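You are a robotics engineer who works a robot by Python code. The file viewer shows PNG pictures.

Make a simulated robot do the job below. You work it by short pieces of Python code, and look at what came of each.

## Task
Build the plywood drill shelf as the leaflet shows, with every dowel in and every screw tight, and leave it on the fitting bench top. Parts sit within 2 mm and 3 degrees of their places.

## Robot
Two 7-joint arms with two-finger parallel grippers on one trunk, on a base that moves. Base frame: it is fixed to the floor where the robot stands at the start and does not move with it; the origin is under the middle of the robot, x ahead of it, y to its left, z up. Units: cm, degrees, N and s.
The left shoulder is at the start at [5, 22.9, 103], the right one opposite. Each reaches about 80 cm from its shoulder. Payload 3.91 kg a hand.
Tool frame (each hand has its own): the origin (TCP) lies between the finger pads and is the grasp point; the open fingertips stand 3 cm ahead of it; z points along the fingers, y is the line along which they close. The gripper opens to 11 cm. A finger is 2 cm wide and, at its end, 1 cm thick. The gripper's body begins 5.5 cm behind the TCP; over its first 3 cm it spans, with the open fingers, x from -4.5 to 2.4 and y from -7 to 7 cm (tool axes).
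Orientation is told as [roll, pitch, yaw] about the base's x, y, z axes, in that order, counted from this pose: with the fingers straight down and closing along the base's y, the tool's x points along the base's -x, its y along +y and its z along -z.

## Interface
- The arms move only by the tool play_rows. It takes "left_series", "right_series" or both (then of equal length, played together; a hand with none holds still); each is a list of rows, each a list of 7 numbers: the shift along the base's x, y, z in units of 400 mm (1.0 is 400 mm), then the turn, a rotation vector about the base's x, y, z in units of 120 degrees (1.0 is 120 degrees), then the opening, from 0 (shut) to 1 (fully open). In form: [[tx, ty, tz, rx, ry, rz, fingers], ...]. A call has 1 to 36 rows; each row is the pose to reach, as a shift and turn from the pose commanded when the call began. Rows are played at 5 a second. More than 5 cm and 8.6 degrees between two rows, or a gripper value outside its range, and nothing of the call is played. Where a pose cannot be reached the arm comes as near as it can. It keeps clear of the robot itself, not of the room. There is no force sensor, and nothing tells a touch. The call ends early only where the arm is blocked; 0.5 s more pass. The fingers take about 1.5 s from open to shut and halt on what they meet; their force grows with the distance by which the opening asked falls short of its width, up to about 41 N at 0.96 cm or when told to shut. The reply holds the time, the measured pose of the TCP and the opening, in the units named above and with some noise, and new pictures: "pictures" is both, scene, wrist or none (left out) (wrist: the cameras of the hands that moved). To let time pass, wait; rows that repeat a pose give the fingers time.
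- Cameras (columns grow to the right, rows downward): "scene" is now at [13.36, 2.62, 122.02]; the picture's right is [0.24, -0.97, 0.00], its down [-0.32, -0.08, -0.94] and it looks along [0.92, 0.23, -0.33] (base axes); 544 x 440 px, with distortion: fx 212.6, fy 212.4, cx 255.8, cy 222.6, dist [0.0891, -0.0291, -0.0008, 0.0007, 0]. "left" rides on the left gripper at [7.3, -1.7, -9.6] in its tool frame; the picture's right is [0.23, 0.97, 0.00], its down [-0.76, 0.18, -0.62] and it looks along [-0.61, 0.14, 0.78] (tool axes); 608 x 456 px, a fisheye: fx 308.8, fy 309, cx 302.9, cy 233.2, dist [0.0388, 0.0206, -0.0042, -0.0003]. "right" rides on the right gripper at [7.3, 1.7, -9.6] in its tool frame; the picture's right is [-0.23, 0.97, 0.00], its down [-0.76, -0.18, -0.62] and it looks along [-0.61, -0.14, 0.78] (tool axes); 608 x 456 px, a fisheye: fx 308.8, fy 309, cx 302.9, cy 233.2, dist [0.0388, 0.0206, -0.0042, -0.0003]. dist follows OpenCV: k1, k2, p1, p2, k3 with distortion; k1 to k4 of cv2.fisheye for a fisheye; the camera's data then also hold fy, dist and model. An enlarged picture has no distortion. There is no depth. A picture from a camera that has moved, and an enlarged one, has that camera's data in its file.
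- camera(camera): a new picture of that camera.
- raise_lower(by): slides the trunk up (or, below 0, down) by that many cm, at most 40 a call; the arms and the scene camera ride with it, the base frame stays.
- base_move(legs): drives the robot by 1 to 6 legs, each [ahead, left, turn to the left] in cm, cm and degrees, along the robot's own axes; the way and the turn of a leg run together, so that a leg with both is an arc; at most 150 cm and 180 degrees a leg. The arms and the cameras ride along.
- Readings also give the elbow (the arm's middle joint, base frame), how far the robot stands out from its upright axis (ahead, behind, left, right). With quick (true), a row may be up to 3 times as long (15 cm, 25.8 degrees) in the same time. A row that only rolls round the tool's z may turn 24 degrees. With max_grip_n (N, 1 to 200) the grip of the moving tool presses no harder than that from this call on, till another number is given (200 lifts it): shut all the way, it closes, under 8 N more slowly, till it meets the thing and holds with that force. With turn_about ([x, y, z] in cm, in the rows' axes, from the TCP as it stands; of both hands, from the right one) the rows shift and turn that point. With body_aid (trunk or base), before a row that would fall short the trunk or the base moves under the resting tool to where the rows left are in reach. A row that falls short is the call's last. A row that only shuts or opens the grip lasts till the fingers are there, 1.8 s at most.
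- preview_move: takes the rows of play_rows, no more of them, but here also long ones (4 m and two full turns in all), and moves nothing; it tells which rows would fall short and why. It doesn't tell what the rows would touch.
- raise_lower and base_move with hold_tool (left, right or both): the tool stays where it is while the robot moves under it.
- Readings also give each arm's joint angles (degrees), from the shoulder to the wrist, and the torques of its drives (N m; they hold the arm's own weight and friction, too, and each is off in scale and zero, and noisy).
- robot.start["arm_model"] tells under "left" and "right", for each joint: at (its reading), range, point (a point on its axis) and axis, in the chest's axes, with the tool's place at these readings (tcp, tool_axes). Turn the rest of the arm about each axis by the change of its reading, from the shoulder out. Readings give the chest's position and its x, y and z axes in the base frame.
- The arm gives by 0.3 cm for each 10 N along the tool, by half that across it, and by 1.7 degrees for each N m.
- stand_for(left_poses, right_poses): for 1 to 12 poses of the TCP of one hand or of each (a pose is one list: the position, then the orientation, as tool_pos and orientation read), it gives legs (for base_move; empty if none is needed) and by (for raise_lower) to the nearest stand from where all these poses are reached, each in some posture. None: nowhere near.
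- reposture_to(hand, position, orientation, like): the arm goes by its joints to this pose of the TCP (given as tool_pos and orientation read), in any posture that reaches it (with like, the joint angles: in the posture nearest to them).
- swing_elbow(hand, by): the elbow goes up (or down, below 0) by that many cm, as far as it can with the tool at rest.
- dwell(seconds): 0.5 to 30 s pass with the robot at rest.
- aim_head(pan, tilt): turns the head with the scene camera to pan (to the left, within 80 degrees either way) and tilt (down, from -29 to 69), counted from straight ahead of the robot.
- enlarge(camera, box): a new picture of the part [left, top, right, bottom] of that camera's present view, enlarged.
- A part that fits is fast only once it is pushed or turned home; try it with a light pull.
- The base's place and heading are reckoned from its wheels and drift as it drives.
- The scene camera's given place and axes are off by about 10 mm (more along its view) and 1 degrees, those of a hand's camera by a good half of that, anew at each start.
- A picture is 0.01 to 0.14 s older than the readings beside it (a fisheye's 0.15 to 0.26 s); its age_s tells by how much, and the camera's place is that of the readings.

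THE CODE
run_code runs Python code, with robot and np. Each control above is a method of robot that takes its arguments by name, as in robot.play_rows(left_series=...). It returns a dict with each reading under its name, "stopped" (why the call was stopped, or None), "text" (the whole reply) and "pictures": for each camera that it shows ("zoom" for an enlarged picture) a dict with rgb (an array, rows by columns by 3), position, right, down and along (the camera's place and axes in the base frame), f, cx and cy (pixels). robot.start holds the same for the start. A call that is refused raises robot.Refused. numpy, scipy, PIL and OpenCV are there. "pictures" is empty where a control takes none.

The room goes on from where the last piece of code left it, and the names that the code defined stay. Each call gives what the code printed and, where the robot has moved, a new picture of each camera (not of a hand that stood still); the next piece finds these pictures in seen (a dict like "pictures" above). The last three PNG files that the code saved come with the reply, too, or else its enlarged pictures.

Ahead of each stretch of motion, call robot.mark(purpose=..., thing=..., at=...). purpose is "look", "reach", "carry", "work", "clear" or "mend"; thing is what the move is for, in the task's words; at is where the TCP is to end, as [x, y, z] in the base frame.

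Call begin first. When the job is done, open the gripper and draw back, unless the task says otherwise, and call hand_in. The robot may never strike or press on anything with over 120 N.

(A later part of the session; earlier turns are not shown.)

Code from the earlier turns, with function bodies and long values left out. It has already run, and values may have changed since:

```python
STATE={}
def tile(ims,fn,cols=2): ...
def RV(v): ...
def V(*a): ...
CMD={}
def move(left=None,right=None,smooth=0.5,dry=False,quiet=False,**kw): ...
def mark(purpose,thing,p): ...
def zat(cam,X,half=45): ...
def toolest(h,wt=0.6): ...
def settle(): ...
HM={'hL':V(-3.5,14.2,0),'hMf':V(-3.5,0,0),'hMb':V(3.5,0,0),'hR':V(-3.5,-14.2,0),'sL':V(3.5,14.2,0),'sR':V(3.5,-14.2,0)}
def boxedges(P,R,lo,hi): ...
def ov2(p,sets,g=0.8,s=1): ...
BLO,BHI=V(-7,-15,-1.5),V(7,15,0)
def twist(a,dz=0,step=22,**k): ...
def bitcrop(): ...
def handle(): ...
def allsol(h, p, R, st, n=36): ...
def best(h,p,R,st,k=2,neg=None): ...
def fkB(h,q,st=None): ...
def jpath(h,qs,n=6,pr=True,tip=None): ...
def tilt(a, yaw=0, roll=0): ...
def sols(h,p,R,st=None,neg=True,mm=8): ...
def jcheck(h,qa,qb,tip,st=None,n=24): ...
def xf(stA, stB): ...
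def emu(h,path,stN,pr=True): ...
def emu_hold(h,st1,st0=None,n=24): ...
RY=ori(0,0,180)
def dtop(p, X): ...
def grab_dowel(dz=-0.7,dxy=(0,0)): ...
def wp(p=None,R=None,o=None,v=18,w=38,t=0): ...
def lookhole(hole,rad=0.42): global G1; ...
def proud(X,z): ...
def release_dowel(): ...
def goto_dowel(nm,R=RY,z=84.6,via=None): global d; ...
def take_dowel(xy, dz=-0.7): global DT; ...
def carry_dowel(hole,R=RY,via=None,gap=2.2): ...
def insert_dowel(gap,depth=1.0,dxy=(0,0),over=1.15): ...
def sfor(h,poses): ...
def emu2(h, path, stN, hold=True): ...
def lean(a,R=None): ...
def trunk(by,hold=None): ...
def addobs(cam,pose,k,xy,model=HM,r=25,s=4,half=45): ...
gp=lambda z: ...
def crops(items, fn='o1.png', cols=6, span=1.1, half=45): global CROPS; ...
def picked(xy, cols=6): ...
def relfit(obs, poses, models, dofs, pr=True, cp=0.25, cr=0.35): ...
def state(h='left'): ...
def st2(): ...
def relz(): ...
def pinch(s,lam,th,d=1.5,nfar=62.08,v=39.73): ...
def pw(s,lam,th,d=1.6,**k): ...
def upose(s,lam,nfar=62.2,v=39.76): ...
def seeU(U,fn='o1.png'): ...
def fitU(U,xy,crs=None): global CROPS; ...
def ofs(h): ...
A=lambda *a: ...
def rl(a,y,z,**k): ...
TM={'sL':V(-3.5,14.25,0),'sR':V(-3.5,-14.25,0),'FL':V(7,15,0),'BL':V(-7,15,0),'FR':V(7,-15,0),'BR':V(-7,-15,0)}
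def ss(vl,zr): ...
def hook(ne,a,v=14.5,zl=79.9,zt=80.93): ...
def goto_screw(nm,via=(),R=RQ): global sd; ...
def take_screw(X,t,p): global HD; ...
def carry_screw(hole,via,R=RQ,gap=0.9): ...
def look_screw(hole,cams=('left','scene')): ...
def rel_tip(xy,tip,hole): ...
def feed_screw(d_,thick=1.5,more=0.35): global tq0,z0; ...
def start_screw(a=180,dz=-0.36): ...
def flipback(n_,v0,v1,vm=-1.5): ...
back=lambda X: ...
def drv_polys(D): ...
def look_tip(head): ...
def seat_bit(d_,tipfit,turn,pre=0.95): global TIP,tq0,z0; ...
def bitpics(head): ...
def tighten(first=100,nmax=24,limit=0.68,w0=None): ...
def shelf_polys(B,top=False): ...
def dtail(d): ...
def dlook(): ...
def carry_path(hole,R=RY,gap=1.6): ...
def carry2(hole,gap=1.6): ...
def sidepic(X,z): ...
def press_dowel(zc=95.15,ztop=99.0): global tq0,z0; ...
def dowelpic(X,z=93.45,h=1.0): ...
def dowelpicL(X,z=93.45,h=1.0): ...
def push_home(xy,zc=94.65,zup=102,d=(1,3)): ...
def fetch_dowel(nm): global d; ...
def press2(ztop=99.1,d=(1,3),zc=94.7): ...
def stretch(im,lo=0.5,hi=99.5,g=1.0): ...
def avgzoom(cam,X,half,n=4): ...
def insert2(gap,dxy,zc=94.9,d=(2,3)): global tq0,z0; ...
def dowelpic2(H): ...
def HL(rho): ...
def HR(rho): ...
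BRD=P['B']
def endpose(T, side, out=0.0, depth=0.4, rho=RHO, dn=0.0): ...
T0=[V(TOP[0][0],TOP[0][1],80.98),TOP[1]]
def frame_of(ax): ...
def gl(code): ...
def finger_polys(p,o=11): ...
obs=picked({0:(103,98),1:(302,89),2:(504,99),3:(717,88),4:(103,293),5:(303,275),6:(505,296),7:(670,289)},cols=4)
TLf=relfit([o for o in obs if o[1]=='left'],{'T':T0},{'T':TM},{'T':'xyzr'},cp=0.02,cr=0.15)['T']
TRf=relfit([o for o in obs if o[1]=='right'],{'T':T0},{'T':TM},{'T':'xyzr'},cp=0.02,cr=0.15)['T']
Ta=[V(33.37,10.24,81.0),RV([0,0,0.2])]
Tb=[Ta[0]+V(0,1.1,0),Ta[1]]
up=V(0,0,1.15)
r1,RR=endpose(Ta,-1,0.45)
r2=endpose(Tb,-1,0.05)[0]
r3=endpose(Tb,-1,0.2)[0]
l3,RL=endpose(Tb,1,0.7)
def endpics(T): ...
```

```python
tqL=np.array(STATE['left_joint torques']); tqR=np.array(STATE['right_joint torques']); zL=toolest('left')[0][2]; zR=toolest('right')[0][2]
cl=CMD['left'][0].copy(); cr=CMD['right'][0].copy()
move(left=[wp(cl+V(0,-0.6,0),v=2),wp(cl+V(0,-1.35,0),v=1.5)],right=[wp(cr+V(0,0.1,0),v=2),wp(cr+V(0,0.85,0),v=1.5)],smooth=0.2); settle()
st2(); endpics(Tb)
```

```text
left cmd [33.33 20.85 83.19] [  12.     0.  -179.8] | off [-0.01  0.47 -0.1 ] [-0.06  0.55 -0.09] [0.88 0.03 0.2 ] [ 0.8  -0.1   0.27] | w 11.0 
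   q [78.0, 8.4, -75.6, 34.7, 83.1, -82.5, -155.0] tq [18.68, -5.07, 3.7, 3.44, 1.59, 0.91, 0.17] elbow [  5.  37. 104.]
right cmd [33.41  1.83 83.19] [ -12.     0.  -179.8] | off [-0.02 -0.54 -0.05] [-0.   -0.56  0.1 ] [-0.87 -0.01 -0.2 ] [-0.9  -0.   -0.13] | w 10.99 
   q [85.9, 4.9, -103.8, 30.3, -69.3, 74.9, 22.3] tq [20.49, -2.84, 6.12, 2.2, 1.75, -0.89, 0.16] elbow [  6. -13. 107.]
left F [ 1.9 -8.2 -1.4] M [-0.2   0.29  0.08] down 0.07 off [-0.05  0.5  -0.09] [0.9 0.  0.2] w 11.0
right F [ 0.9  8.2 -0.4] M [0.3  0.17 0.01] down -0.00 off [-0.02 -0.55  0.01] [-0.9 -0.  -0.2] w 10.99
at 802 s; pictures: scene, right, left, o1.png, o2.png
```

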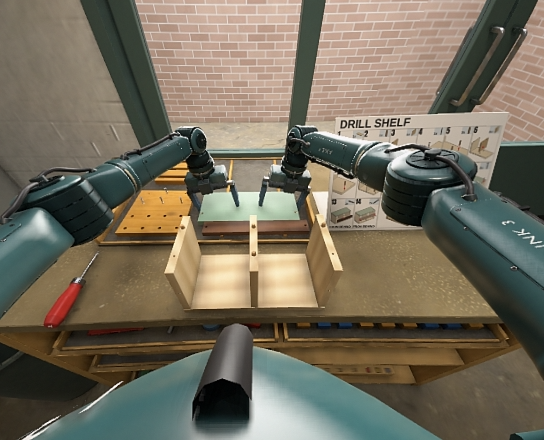

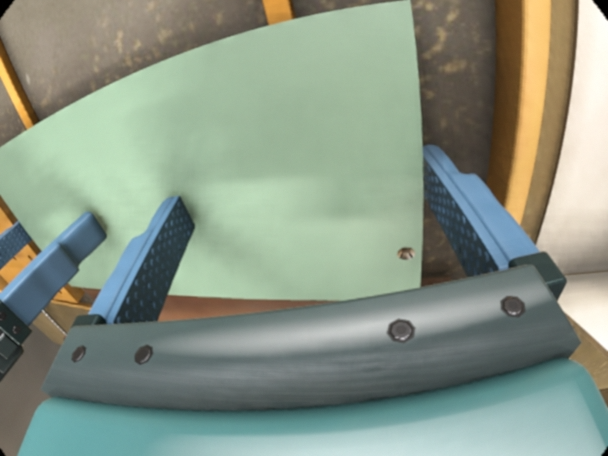

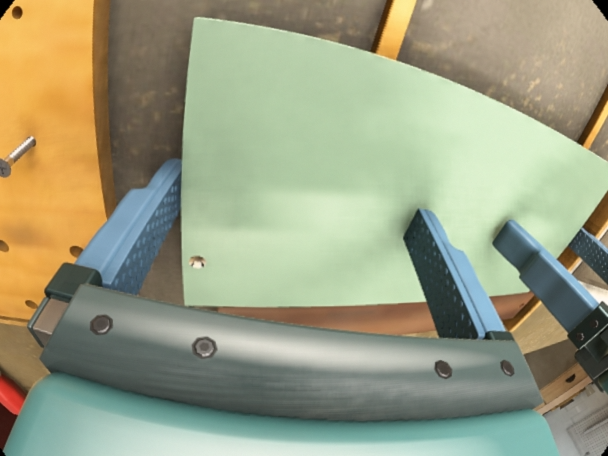

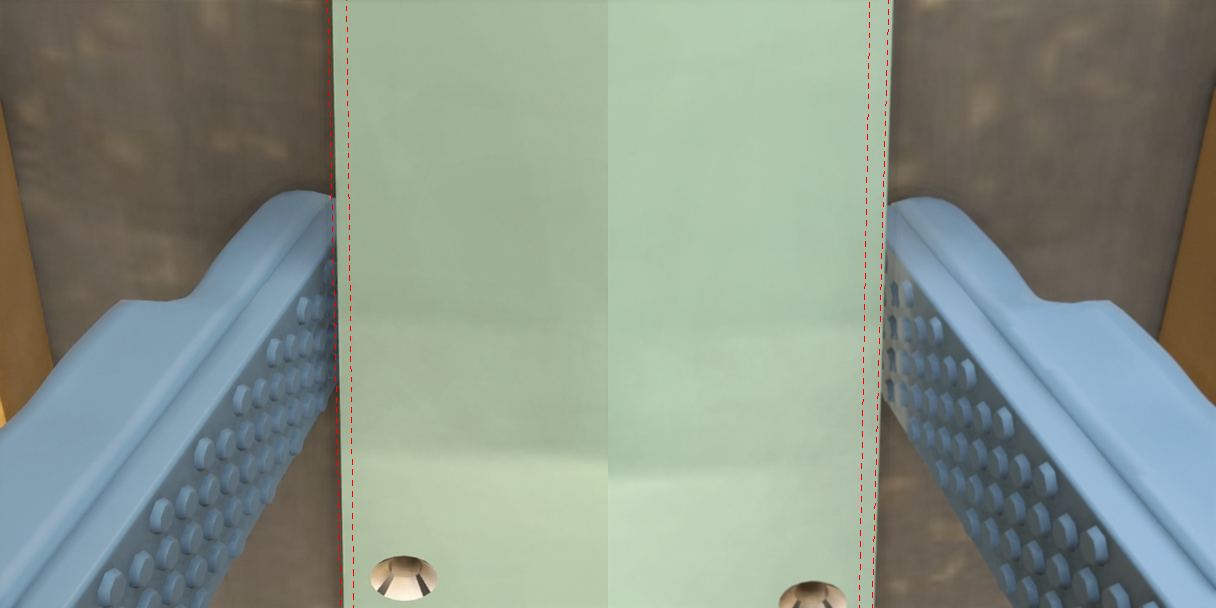

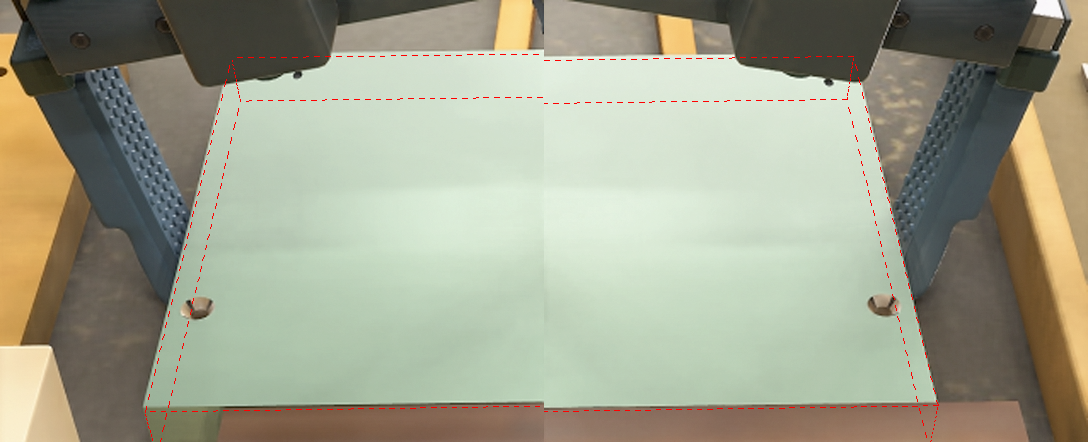

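```python
cl=CMD['left']; cr=CMD['right']
move(left=[wp(cl[0]+V(0,-0.88,0),RV([-1.3,0,0])@cl[1],v=1.5)],right=[wp(cr[0]+V(0,0.88,0),RV([1.3,0,0])@cr[1],v=1.5)],smooth=0.2,quiet=True)
st2()
def both(*ds,v=6,smooth=0.3,**k):
    a=CMD['left'][0].copy(); b=CMD['right'][0].copy(); vs=v if isinstance(v,(list,tuple)) else [v]*len(ds)
    return move(left=[wp(a+np.array(d_,float),v=v_) for d_,v_ in zip(ds,vs)],right=[wp(b+np.array(d_,float),v=v_) for d_,v_ in zip(ds,vs)],smooth=smooth,**k)
mark('carry','top',V(8.3,20,98))
both((0.15,0,1.6),v=2.5,quiet=True); settle(); st2()
endpics([Tb[0]+V(0.15,0,1.55),Tb[1]])
```

```text
left F [ 15.  -23.6  -6.5] M [-0.6   1.58 -0.19] down 0.18 off [ 0.05  1.51 -0.2 ] [2.6 0.1 0.5] w 11.01
right F [-0.8 22.7  0.1] M [ 1.   -0.15 -0.17] down 0.07 off [ 0.19 -1.32 -0.06] [-2.3 -0.1 -0.6] w 11.0
left F [ 12.2 -23.   -1.1] M [-0.42  1.61 -0.16] down -1.24 off [ 0.11  1.45 -0.38] [2.2 0.2 0.5] w 11.01
right F [ 0.  21.8  0.9] M [ 1.    0.06 -0.11] down -1.30 off [ 0.07 -1.25 -0.29] [-2.1 -0.2 -0.6] w 11.0
at 805 s; pictures: scene, right, left, o1.png, o2.png
```

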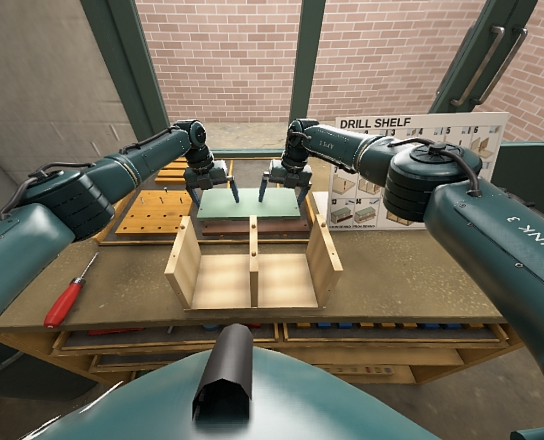

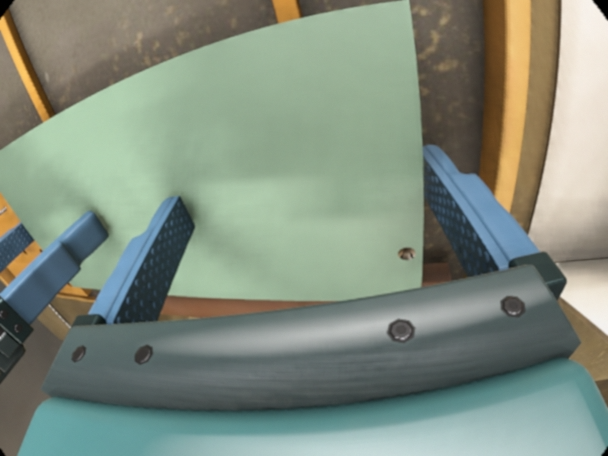

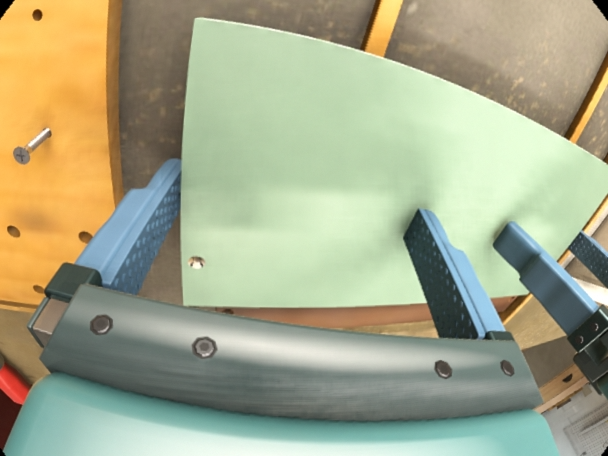

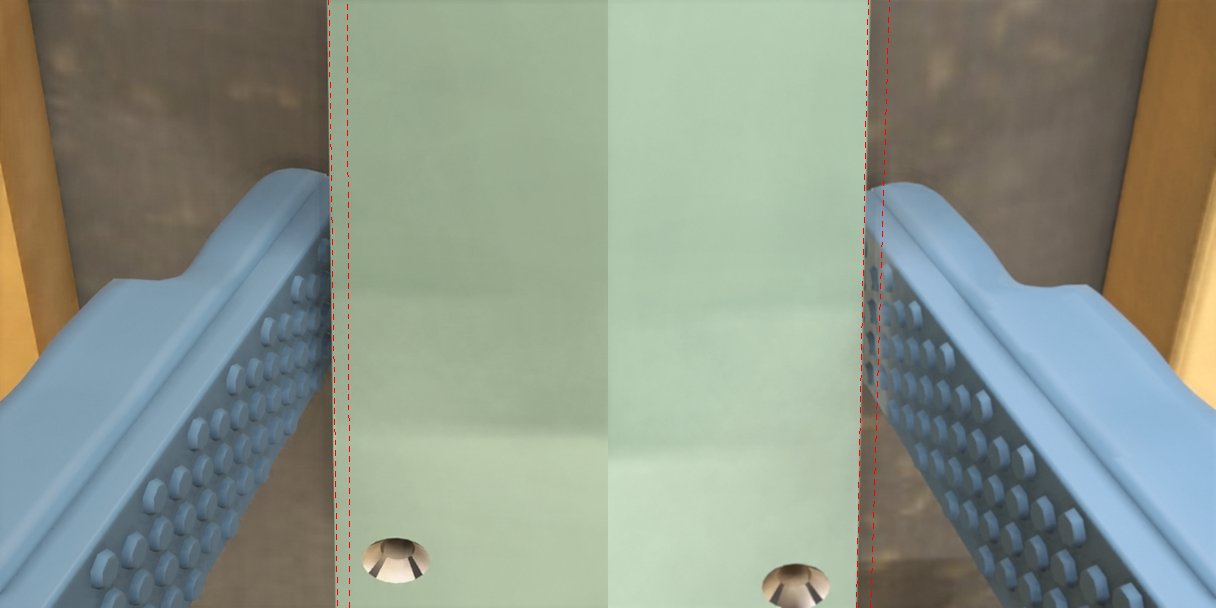

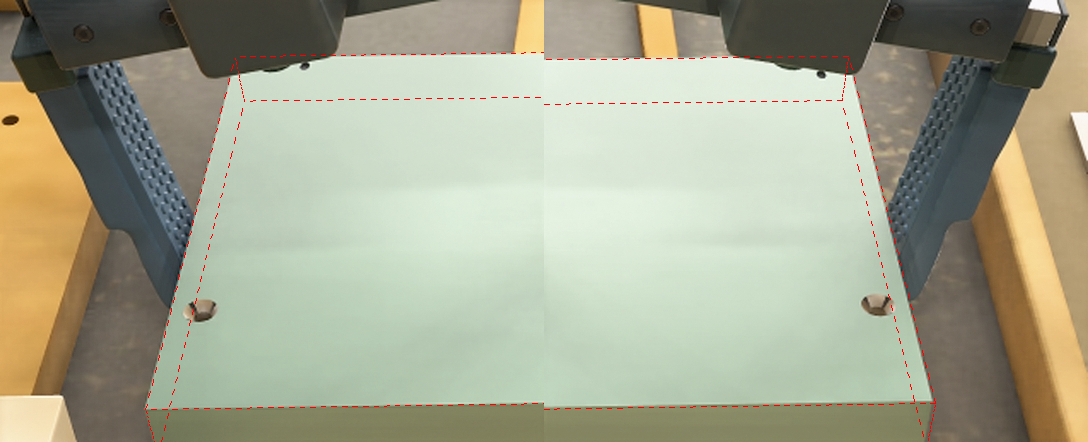

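```python
both((0,0,3),(-6,-0.4,15.4),(-22,-1.2,15.4),(-25.25,-1.3,14.7),v=[5,9,9,5],smooth=0.6); settle(); st2()
Tc=[V(8.3,10.08,97.05),np.eye(3)]
endpics(Tc)
```

```text
left cmd [ 8.23 18.67 99.49] [  13.3   -0.  -179.8] | off [-0.12  1.28 -0.2 ] [-0.01  1.35 -0.33] [2.93 0.33 0.37] [2.9  0.42 0.46] | w 11.02 
   q [87.3, 37.7, -70.5, 115.7, 98.2, -96.9, -100.0] tq [14.19, -13.81, 7.73, 1.12, 1.38, 10.53, 0.21] elbow [  1.  51. 109.]
right cmd [ 8.31  1.41 99.49] [ -13.3    0.  -179.8] | off [-0.08 -1.13 -0.36] [-0.12 -1.36 -0.37] [-2.68  0.   -0.65] [-2.7   0.11 -0.63] | w 11.0 
   q [115.3, 41.7, -103.1, 116.4, -68.0, 75.5, 71.4] tq [13.15, -8.23, 14.77, 0.37, 3.01, -8.45, 0.14] elbow [ -3. -31. 120.]
left F [  9.3 -44.7  -5.1] M [-2.32  1.04 -0.1 ] down -16.04 off [-0.06  1.33 -0.28] [2.9 0.4 0.4] w 11.02
right F [ 5.4 46.5 -1. ] M [0.23 1.03 0.17] down -15.92 off [-0.1  -1.22 -0.37] [-2.7  0.1 -0.6] w 11.0
at 811 s; pictures: scene, right, left, o1.png, o2.png
```

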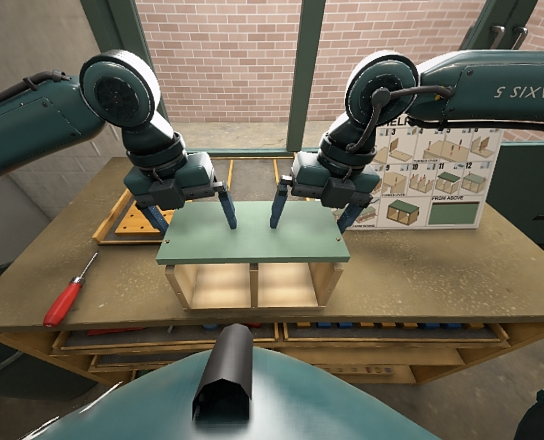

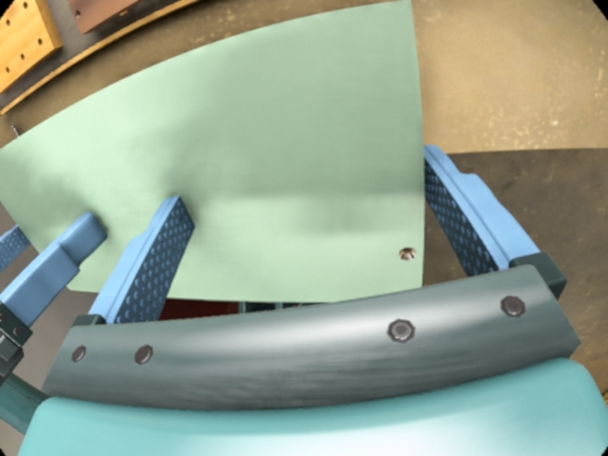

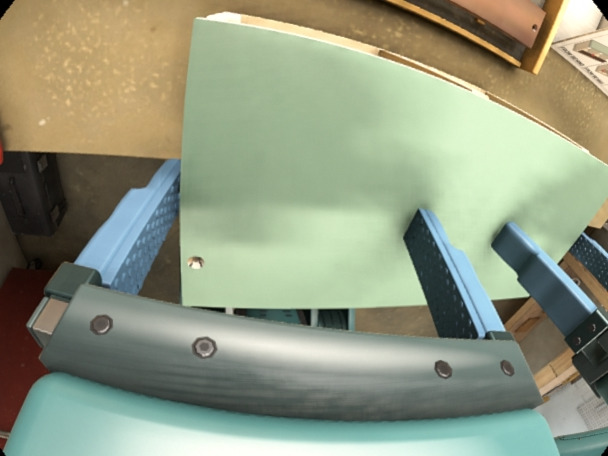

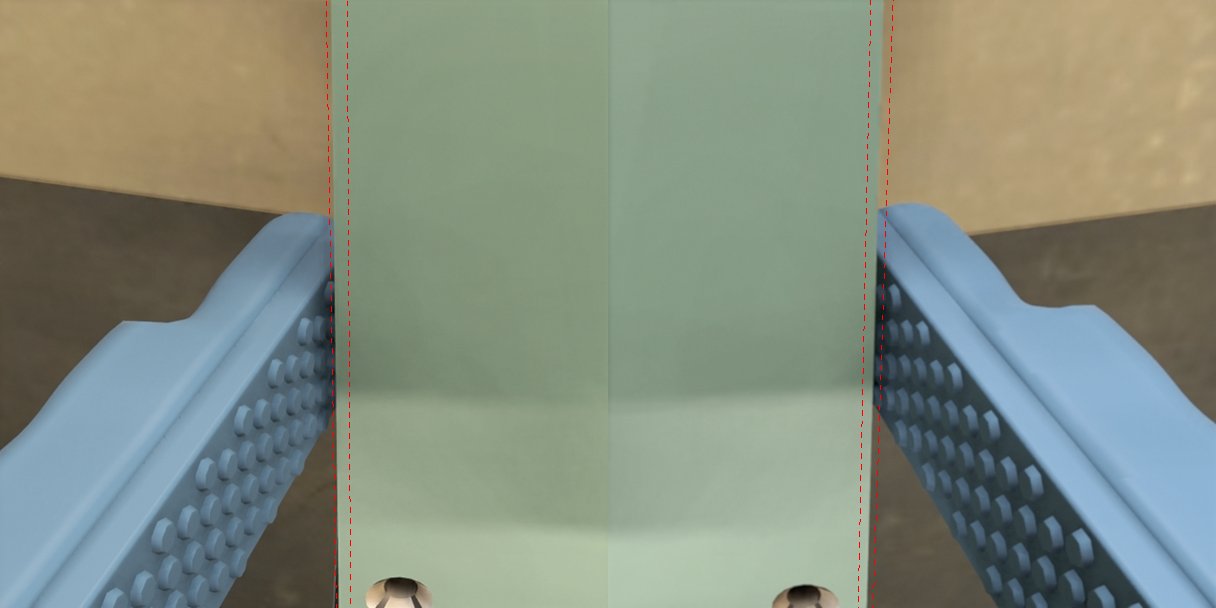

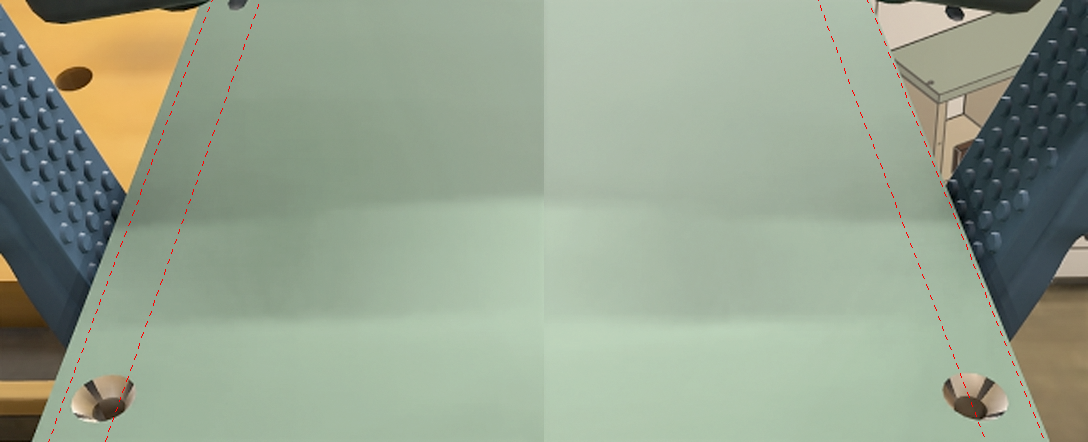

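```python
TM.update({'bBL':V(-7,15,-1.5),'bBR':V(-7,-15,-1.5)})
HM.update({'cF2':V(-7,-13.5,0),'cFd2':V(-7,-0.75,0),'cFd1':V(-7,0.75,0),'cF1':V(-7,13.5,0),'cB2':V(7,-13.5,0),'cB1':V(7,13.5,0)})
items=[('scene','T',Tc,TM,k) for k in ('sL','sR','BL','BR','bBL','bBR')]+[('scene','B',BRD,HM,k) for k in ('tB2','tB1','rp2','rp1','bB2','bB1')]+[('left','T',Tc,TM,k) for k in ('sL','FL','BL')]+[('left','B',BRD,HM,k) for k in ('tF2','cF2','cFd2')]+[('right','T',Tc,TM,k) for k in ('sR','FR','FL')]+[('scene','B',BRD,HM,k) for k in ('tBd1','tBd2')]
crops(items,span=1.1)
p=zat('left',V(15.3,19,94),110); ov2(p,[(shelf_polys(BRD),'red')],s=2).save('o2.png')
```

```text
at 811 s; pictures: o1.png, o2.png
```

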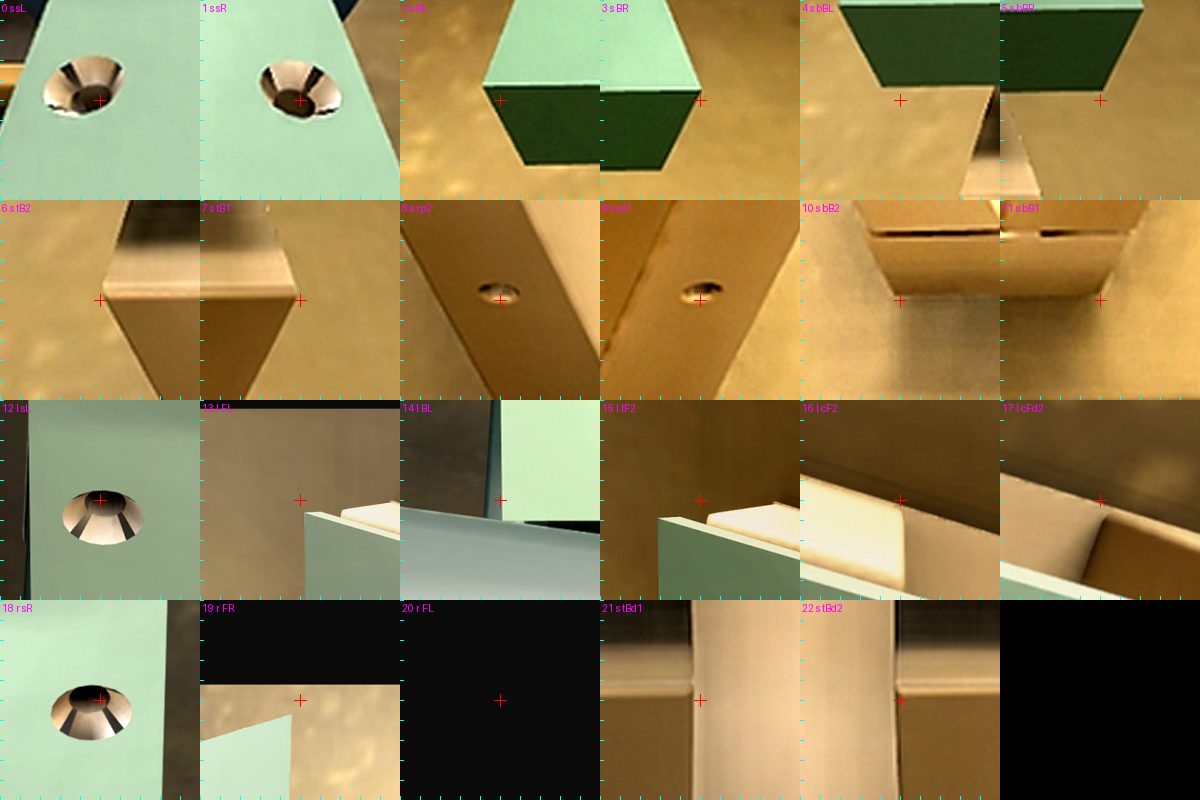

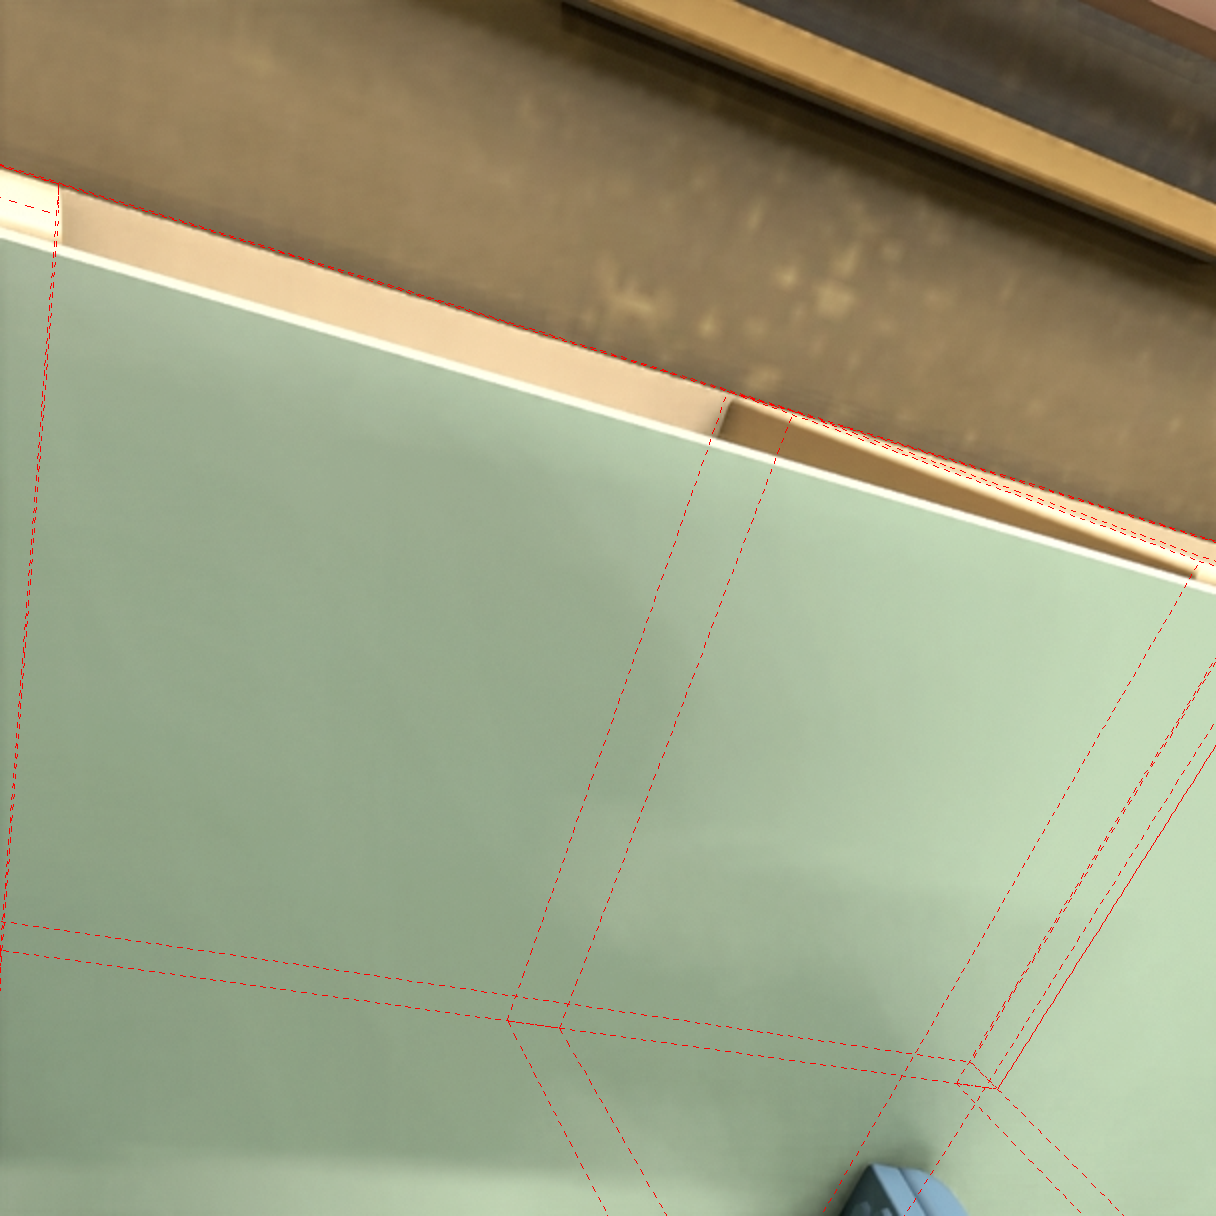

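```python
obs=picked({0:(84,88),1:(301,89),2:(483,86),3:(702,91),4:(884,87),5:(1102,91),6:(101,293),7:(298,293),8:(499,293),9:(702,293),10:(895,294),11:(1103,295),12:(103,518),13:(305,514),14:(503,520),15:(706,514),16:(903,505),17:(1109,508),18:(91,713),19:(292,714),21:(694,692),22:(896,692)})
# the left camera's own end of the divider/side points are doubtful at this grazing view; tBd1/tBd2 were swapped in the picture order
obs=[o for o in obs if o[3] not in('cF2','cFd2','tBd1','tBd2')]
P=relfit(obs,{'B':BRD,'T':Tc},{'B':HM,'T':TM},{'B':'xyzr','T':'xyzabr'})
def topoff(P):
    B,T=P['B'],P['T']; out=[]
    for k in ((3.5,14.25),(3.5,0),(-3.5,0),(3.5,-14.25)):
        h=T[0]+T[1]@V(k[0],k[1],-1.5); dw=B[0]+B[1]@V(-k[0],-k[1],14); out.append(dw-h); print(k,(dw-h).round(2))
    return np.array(out)
topoff(P)
```

```text
B [ 8.31 10.07 79.42] [   0.      0.   -179.89]
T [ 8.23 10.15 97.2 ] [-0.23  0.41 -0.15]
{'left': array([-0.07, -0.11,  0.02,  0.12,  0.05,  0.16]), 'right': array([ 0.01,  0.03, -0.12,  0.01, -0.04,  0.03]), 'scene': array([ 0.06,  0.08,  0.1 , -0.01,  0.07, -0.13])}
[('ssL', (0.2, -0.1)), ('ssR', (-0.0, 0.0)), ('sBL', (0.0, 0.0)), ('sBR', (-0.0, -0.1)), ('sbBL', (-0.1, 0.1)), ('sbBR', (0.0, 0.1)), ('stB2', (-0.3, -0.0)), ('stB1', (0.3, -0.1)), ('srp2', (-0.1, 0.1)), ('srp1', (-0.2, 0.0)), ('sbB2', (0.4, 0.1)), ('sbB1', (-0.2, -0.0)), ('lsL', (0.0, -0.0)), ('lFL', (-0.2, 0.0)), ('lBL', (-0.0, 0.0)), ('ltF2', (0.2, -0.0)), ('rsR', (-0.0, 0.0)), ('rFR', (0.0, -0.0))]
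(3.5, 14.25) [ 0.02 -0.06 -2.2 ]
(3.5, 0) [ 0.09 -0.06 -2.26]
(-3.5, 0) [ 0.09 -0.09 -2.31]
(3.5, -14.25) [ 0.15 -0.06 -2.32]
at 811 s; pictures: none, as the robot has not moved
```

```python
def both2(dl,dr,v=2,smooth=0.2,**k):
    return move(left=[wp(CMD['left'][0]+np.array(dl,float),v=v)],right=[wp(CMD['right'][0]+np.array(dr,float),v=v)],smooth=smooth,**k)
both2((0.03,-0.07+0.4,-1.05),(0.15,-0.07-0.4,-1.12),quiet=True); settle(); st2()
Tc=[P['T'][0]+V(0.09,-0.07,-1.15),RV([0,0.3,0.1])]; BRD=P['B']
def topitems(Tc): return [('scene','T',Tc,TM,k) for k in ('sL','sR','BL','BR','bBL','bBR')]+[('scene','B',BRD,HM,k) for k in ('tB2','tB1','rp2','rp1','bB2','bB1')]+[('left','T',Tc,TM,k) for k in ('sL','FL','BL')]+[('left','B',BRD,HM,k) for k in ('tF2',)]+[('right','T',Tc,TM,k) for k in ('sR','FR')]
crops(topitems(Tc),span=1.1)
```

```text
left F [  6.7 -30.4  -4.3] M [-2.3   0.78 -0.08] down -15.06 off [-0.1   0.88 -0.21] [2.6 0.4 0.3] w 11.03
right F [ 5.5 36.1  0.1] M [-0.05  0.97  0.06] down -14.95 off [ 0.05 -0.89 -0.22] [-2.5  0.1 -0.3] w 11.0
at 813 s; pictures: scene, right, left, o1.png
```

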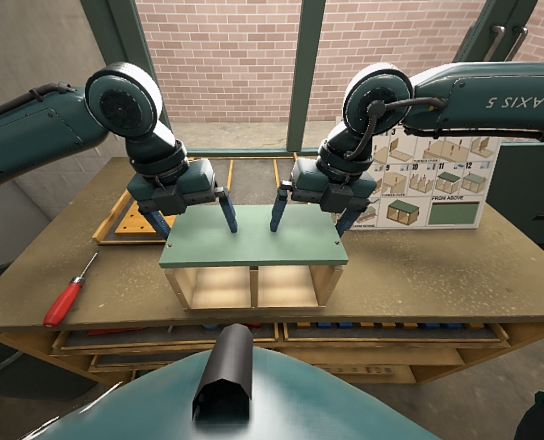

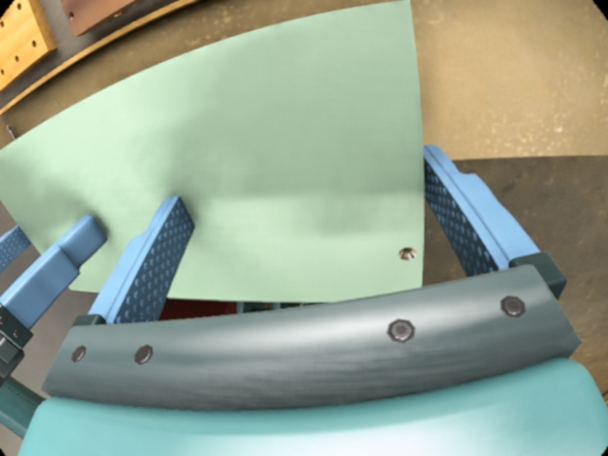

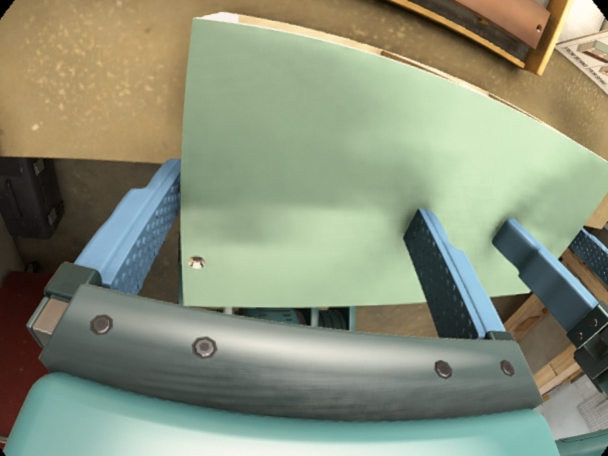

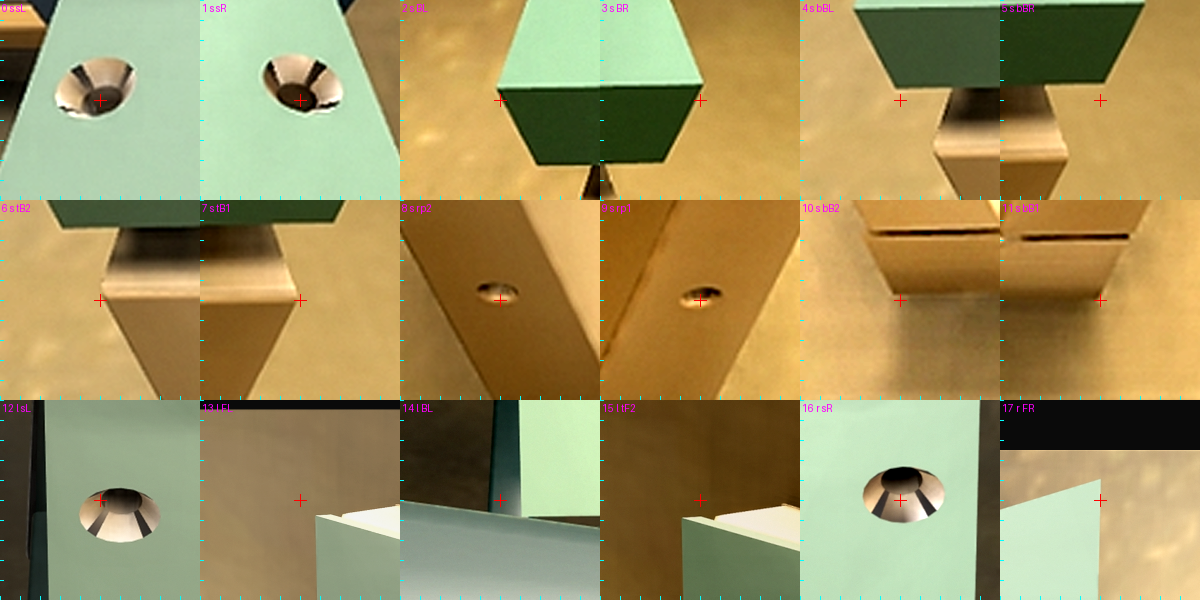

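```python
obs=picked({0:(95,89),1:(303,84),2:(497,88),3:(703,85),4:(894,88),5:(1104,83),6:(100,294),7:(298,294),8:(498,293),9:(701,297),10:(895,294),11:(1102,297),12:(120,515),13:(316,517),14:(521,516),15:(714,517),16:(903,495),17:(1101,478)})
P=relfit(obs,{'B':BRD,'T':Tc},{'B':HM,'T':TM},{'B':'xyzr','T':'xyzabr'}); topoff(P)
```

```text
B [ 8.34 10.02 79.45] [   0.      0.   -179.83]
T [ 8.37 10.03 96.18] [-0.07  0.58  0.26]
{'left': array([-0.11, -0.14, -0.02,  0.06,  0.04,  0.15]), 'right': array([ 0.08,  0.03, -0.04,  0.01, -0.04,  0.  ]), 'scene': array([ 0.03,  0.11,  0.06, -0.  ,  0.06, -0.11])}
[('ssL', (0.1, -0.1)), ('ssR', (-0.1, 0.0)), ('sBL', (-0.2, -0.0)), ('sBR', (0.1, -0.1)), ('sbBL', (0.2, 0.1)), ('sbBR', (0.0, 0.2)), ('stB2', (-0.3, -0.1)), ('stB1', (0.2, 0.1)), ('srp2', (-0.1, 0.1)), ('srp1', (-0.1, -0.1)), ('sbB2', (0.3, 0.1)), ('sbB1', (-0.2, -0.0)), ('lsL', (-0.1, -0.0)), ('lFL', (-0.1, 0.0)), ('lBL', (0.0, 0.0)), ('ltF2', (0.2, -0.0)), ('rsR', (-0.0, 0.0)), ('rFR', (0.0, 0.0))]
(3.5, 14.25) [ 0.01 -0.01 -1.17]
(3.5, 0) [-0.02 -0.01 -1.19]
(-3.5, 0) [-0.02 -0.   -1.26]
(3.5, -14.25) [-0.04 -0.01 -1.21]
at 813 s; pictures: none, as the robot has not moved
```

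```python
tqL=np.array(STATE['left_joint torques']); tqR=np.array(STATE['right_joint torques']); zL=toolest('left')[0][2]; zR=toolest('right')[0][2]
both2((0,0,-1.0),(-0.03,0,-1.05),v=1.3,quiet=True); settle(); st2()
Tc=[P['T'][0]+V(0,0,-0.75),RV([0,0.3,0.2])]; BRD=P['B']
crops(topitems(Tc),span=1.1)
```

```text
left F [ 1.5 -3.5 -3.5] M [ 0.19 -0.1   0.02] down 0.70 off [0.08 1.03 0.09] [2.7 0.2 0.4] w 11.03
right F [ 1.6 -0.  -9.9] M [ 0.19 -0.16  0.06] down 0.71 off [ 0.05 -0.85  0.12] [-2.6 -0.1 -0.5] w 11.0
at 815 s; pictures: scene, right, left, o1.png
```

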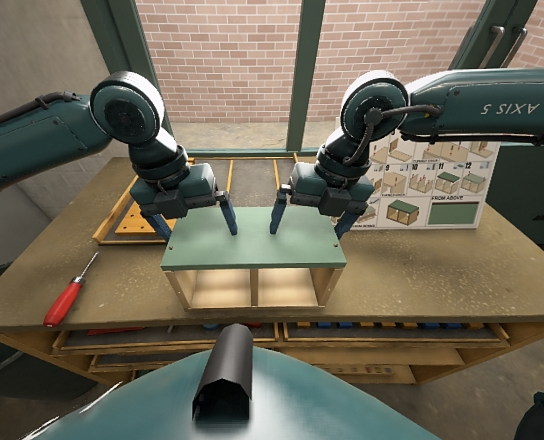

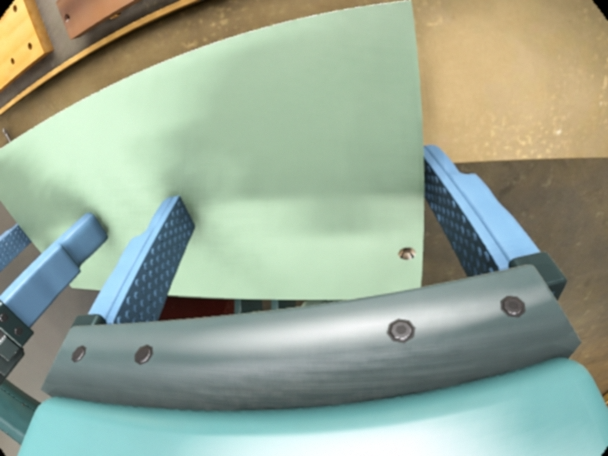

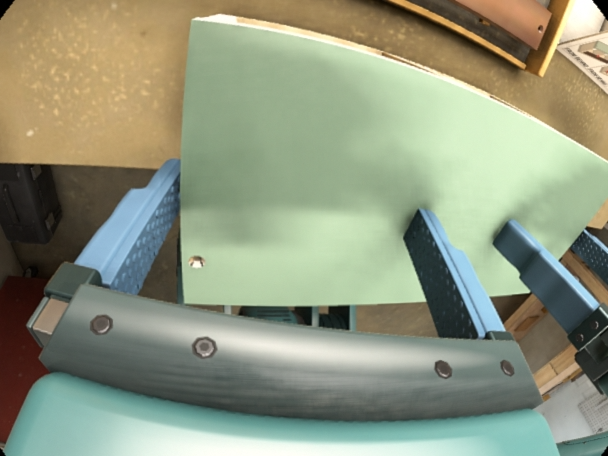

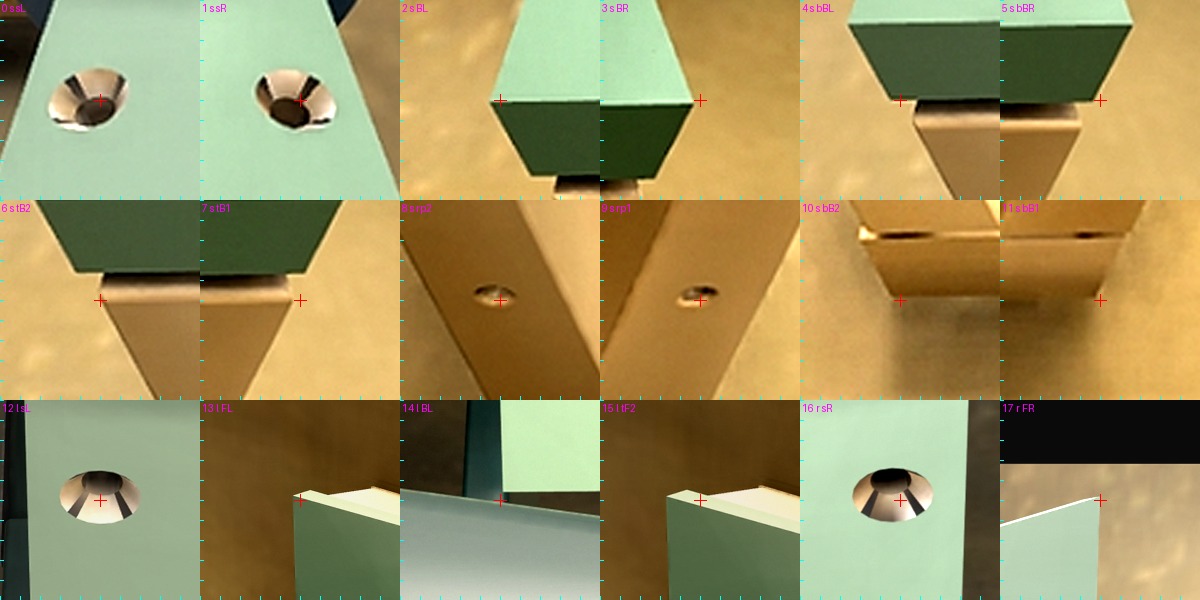

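```python
obs=picked({0:(88,100),1:(296,99),2:(490,102),3:(694,103),4:(892,100),5:(1094,102),6:(98,297),7:(293,297),8:(495,295),9:(698,296),10:(894,297),11:(1099,297),12:(99,497),13:(293,495),14:(503,491),16:(893,495),17:(1099,497)})
P=relfit(obs,{'B':BRD,'T':Tc},{'B':HM,'T':TM},{'B':'xyzr','T':'xyzabr'}); topoff(P)
```

```text
B [ 8.44 10.05 79.42] [   0.      0.   -179.82]
T [ 8.38 10.1  95.52] [-0.02 -0.9   0.18]
{'left': array([ 0.02, -0.02, -0.02, -0.02, -0.06,  0.21]), 'right': array([ 0.02, -0.03, -0.07, -0.01, -0.05, -0.12]), 'scene': array([-0.03,  0.05,  0.09, -0.03,  0.06, -0.04])}
[('ssL', (0.1, -0.1)), ('ssR', (-0.0, -0.0)), ('sBL', (0.0, 0.1)), ('sBR', (0.0, 0.1)), ('sbBL', (-0.1, 0.1)), ('sbBR', (-0.1, -0.1)), ('stB2', (-0.2, -0.1)), ('stB1', (0.3, -0.1)), ('srp2', (0.1, 0.1)), ('srp1', (-0.2, 0.1)), ('sbB2', (0.2, -0.0)), ('sbB1', (-0.2, 0.1)), ('lsL', (0.1, -0.0)), ('lFL', (0.0, 0.0)), ('lBL', (-0.1, 0.0)), ('rsR', (0.0, 0.0)), ('rFR', (-0.0, -0.0))]
(3.5, 14.25) [ 0.03 -0.05 -0.66]
(3.5, 0) [ 0.03 -0.05 -0.66]
(-3.5, 0) [ 0.03 -0.05 -0.55]
(3.5, -14.25) [ 0.04 -0.05 -0.67]
at 815 s; pictures: none, as the robot has not moved
```

```python
BRD=P['B']; cl=CMD['left']; cr=CMD['right']
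pL_=V(10.2,19.85,98.9); pR_=V(10.2,0.25,98.9)
mark('work','top',pL_-V(0,0,1))
move(left=[wp(cl[0]+V(0,0.9,0.2),RV([1.5,0,0])@cl[1],v=2.2),wp(cl[0]+V(0,1.9,0.4),v=4),wp(cl[0]+V(0.3,1.9,3.3),v=8),wp(pL_+V(0,0,1.4),RY,o=0,v=8),wp(pL_,v=4)],
     right=[wp(cr[0]+V(0,-0.9,0.2),RV([-1.5,0,0])@cr[1],v=2.2),wp(cr[0]+V(0,-1.9,0.4),v=4),wp(cr[0]+V(0.3,-1.9,3.3),v=8),wp(pR_+V(0,0,1.4),RY,o=0,v=8),wp(pR_,v=4)],smooth=0.3); settle()
tqL=np.array(STATE['left_joint torques']); tqR=np.array(STATE['right_joint torques']); zL=toolest('left')[0][2]; zR=toolest('right')[0][2]; print(zL,zR)
Tc=P['T']; crops(topitems(Tc),span=1.1)
```

```text
left cmd [10.2  19.85 98.9 ] [  0.   0. 180.] | off [-0.04  0.13 -0.01] [-0.09  0.1  -0.03] [-0.09 -0.02  0.19] [-0.1  -0.    0.17] | w 0.0 
   q [93.2, 31.8, -78.6, 109.2, 97.0, -101.3, -101.3] tq [13.57, -0.8, 4.5, 0.43, -0.09, 0.11, 0.01] elbow [  2.  48. 112.]
right cmd [10.2   0.25 98.9 ] [  0.   0. 180.] | off [-0.18  0.23 -0.05] [ 0.01  0.05 -0.1 ] [-0.12 -0.25  0.12] [-0.3  -0.2   0.07] | w 0.0 
   q [116.5, 33.2, -106.1, 110.1, -69.8, 82.0, 72.0] tq [13.84, 2.02, 6.79, -1.15, 0.0, -0.1, 0.11] elbow [ -1. -27. 122.]
98.89086998353075 98.8684343589475
at 819 s; pictures: scene, right, left, o1.png
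```

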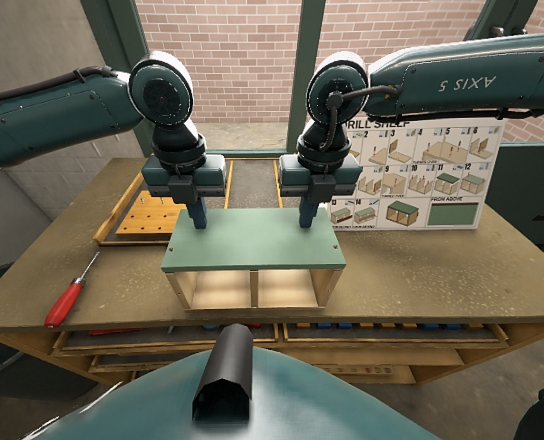

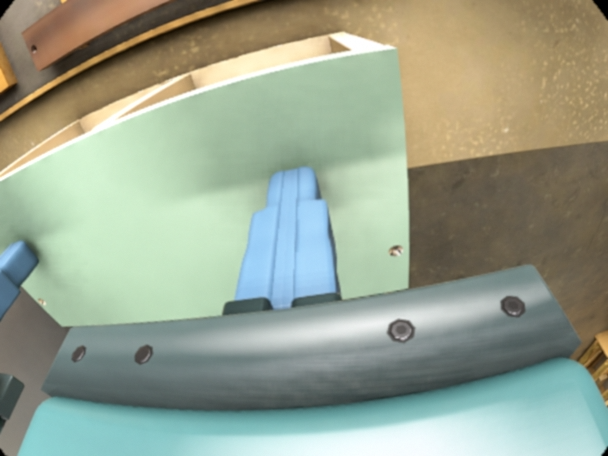

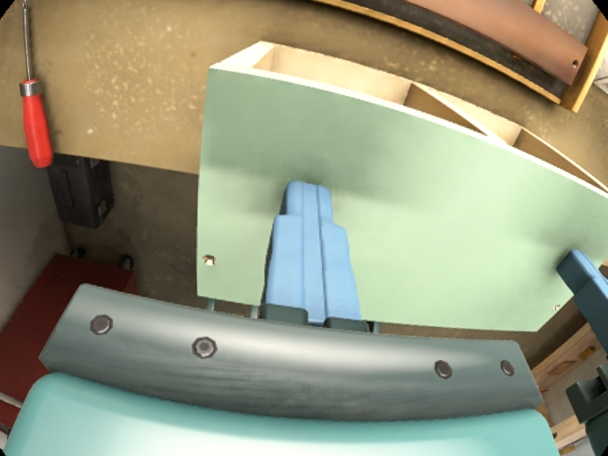

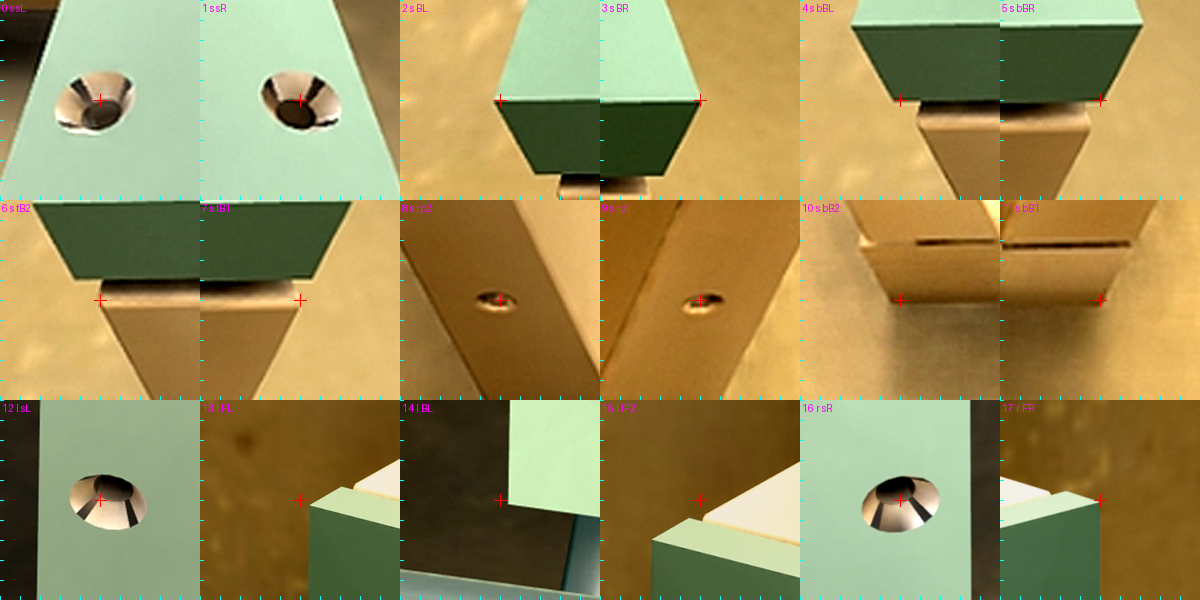

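```python
both((0,0,-2.2),v=1.6,smooth=0.2,quiet=True); st2()
if zL-toolest('left')[0][2]>0.6 and zR-toolest('right')[0][2]>0.6:
    both((0,0,-0.9),v=1.4,smooth=0.2,quiet=True); settle(); st2()
Tc=[V(BRD[0][0],BRD[0][1],94.92),RV([0,0,0.18])]; crops(topitems(Tc),span=1.1)
```

```text
left F [ -1.3  -1.3 -27.4] M [-0.77 -0.38  0.06] down 0.93 off [-0.08  0.1   1.27] [-0.2 -0.6  0.2] w 0.0
right F [ -3.3   5.2 -27.8] M [-0.03 -0.09 -0.09] down 0.81 off [-0.04  0.03  1.35] [ 0.2 -0.7  0.1] w 0.0
left F [ -4.1  -3.5 -40. ] M [-0.6  -0.51  0.1 ] down 0.90 off [-0.08  0.12  2.19] [-0.4 -0.9  0.3] w 0.0
right F [ -1.6   8.5 -45.5] M [-0.06 -0.27 -0.07] down 0.87 off [-0.05  0.03  2.2 ] [ 0.2 -0.8  0.1] w 0.0
at 822 s; pictures: scene, right, left, o1.png
```

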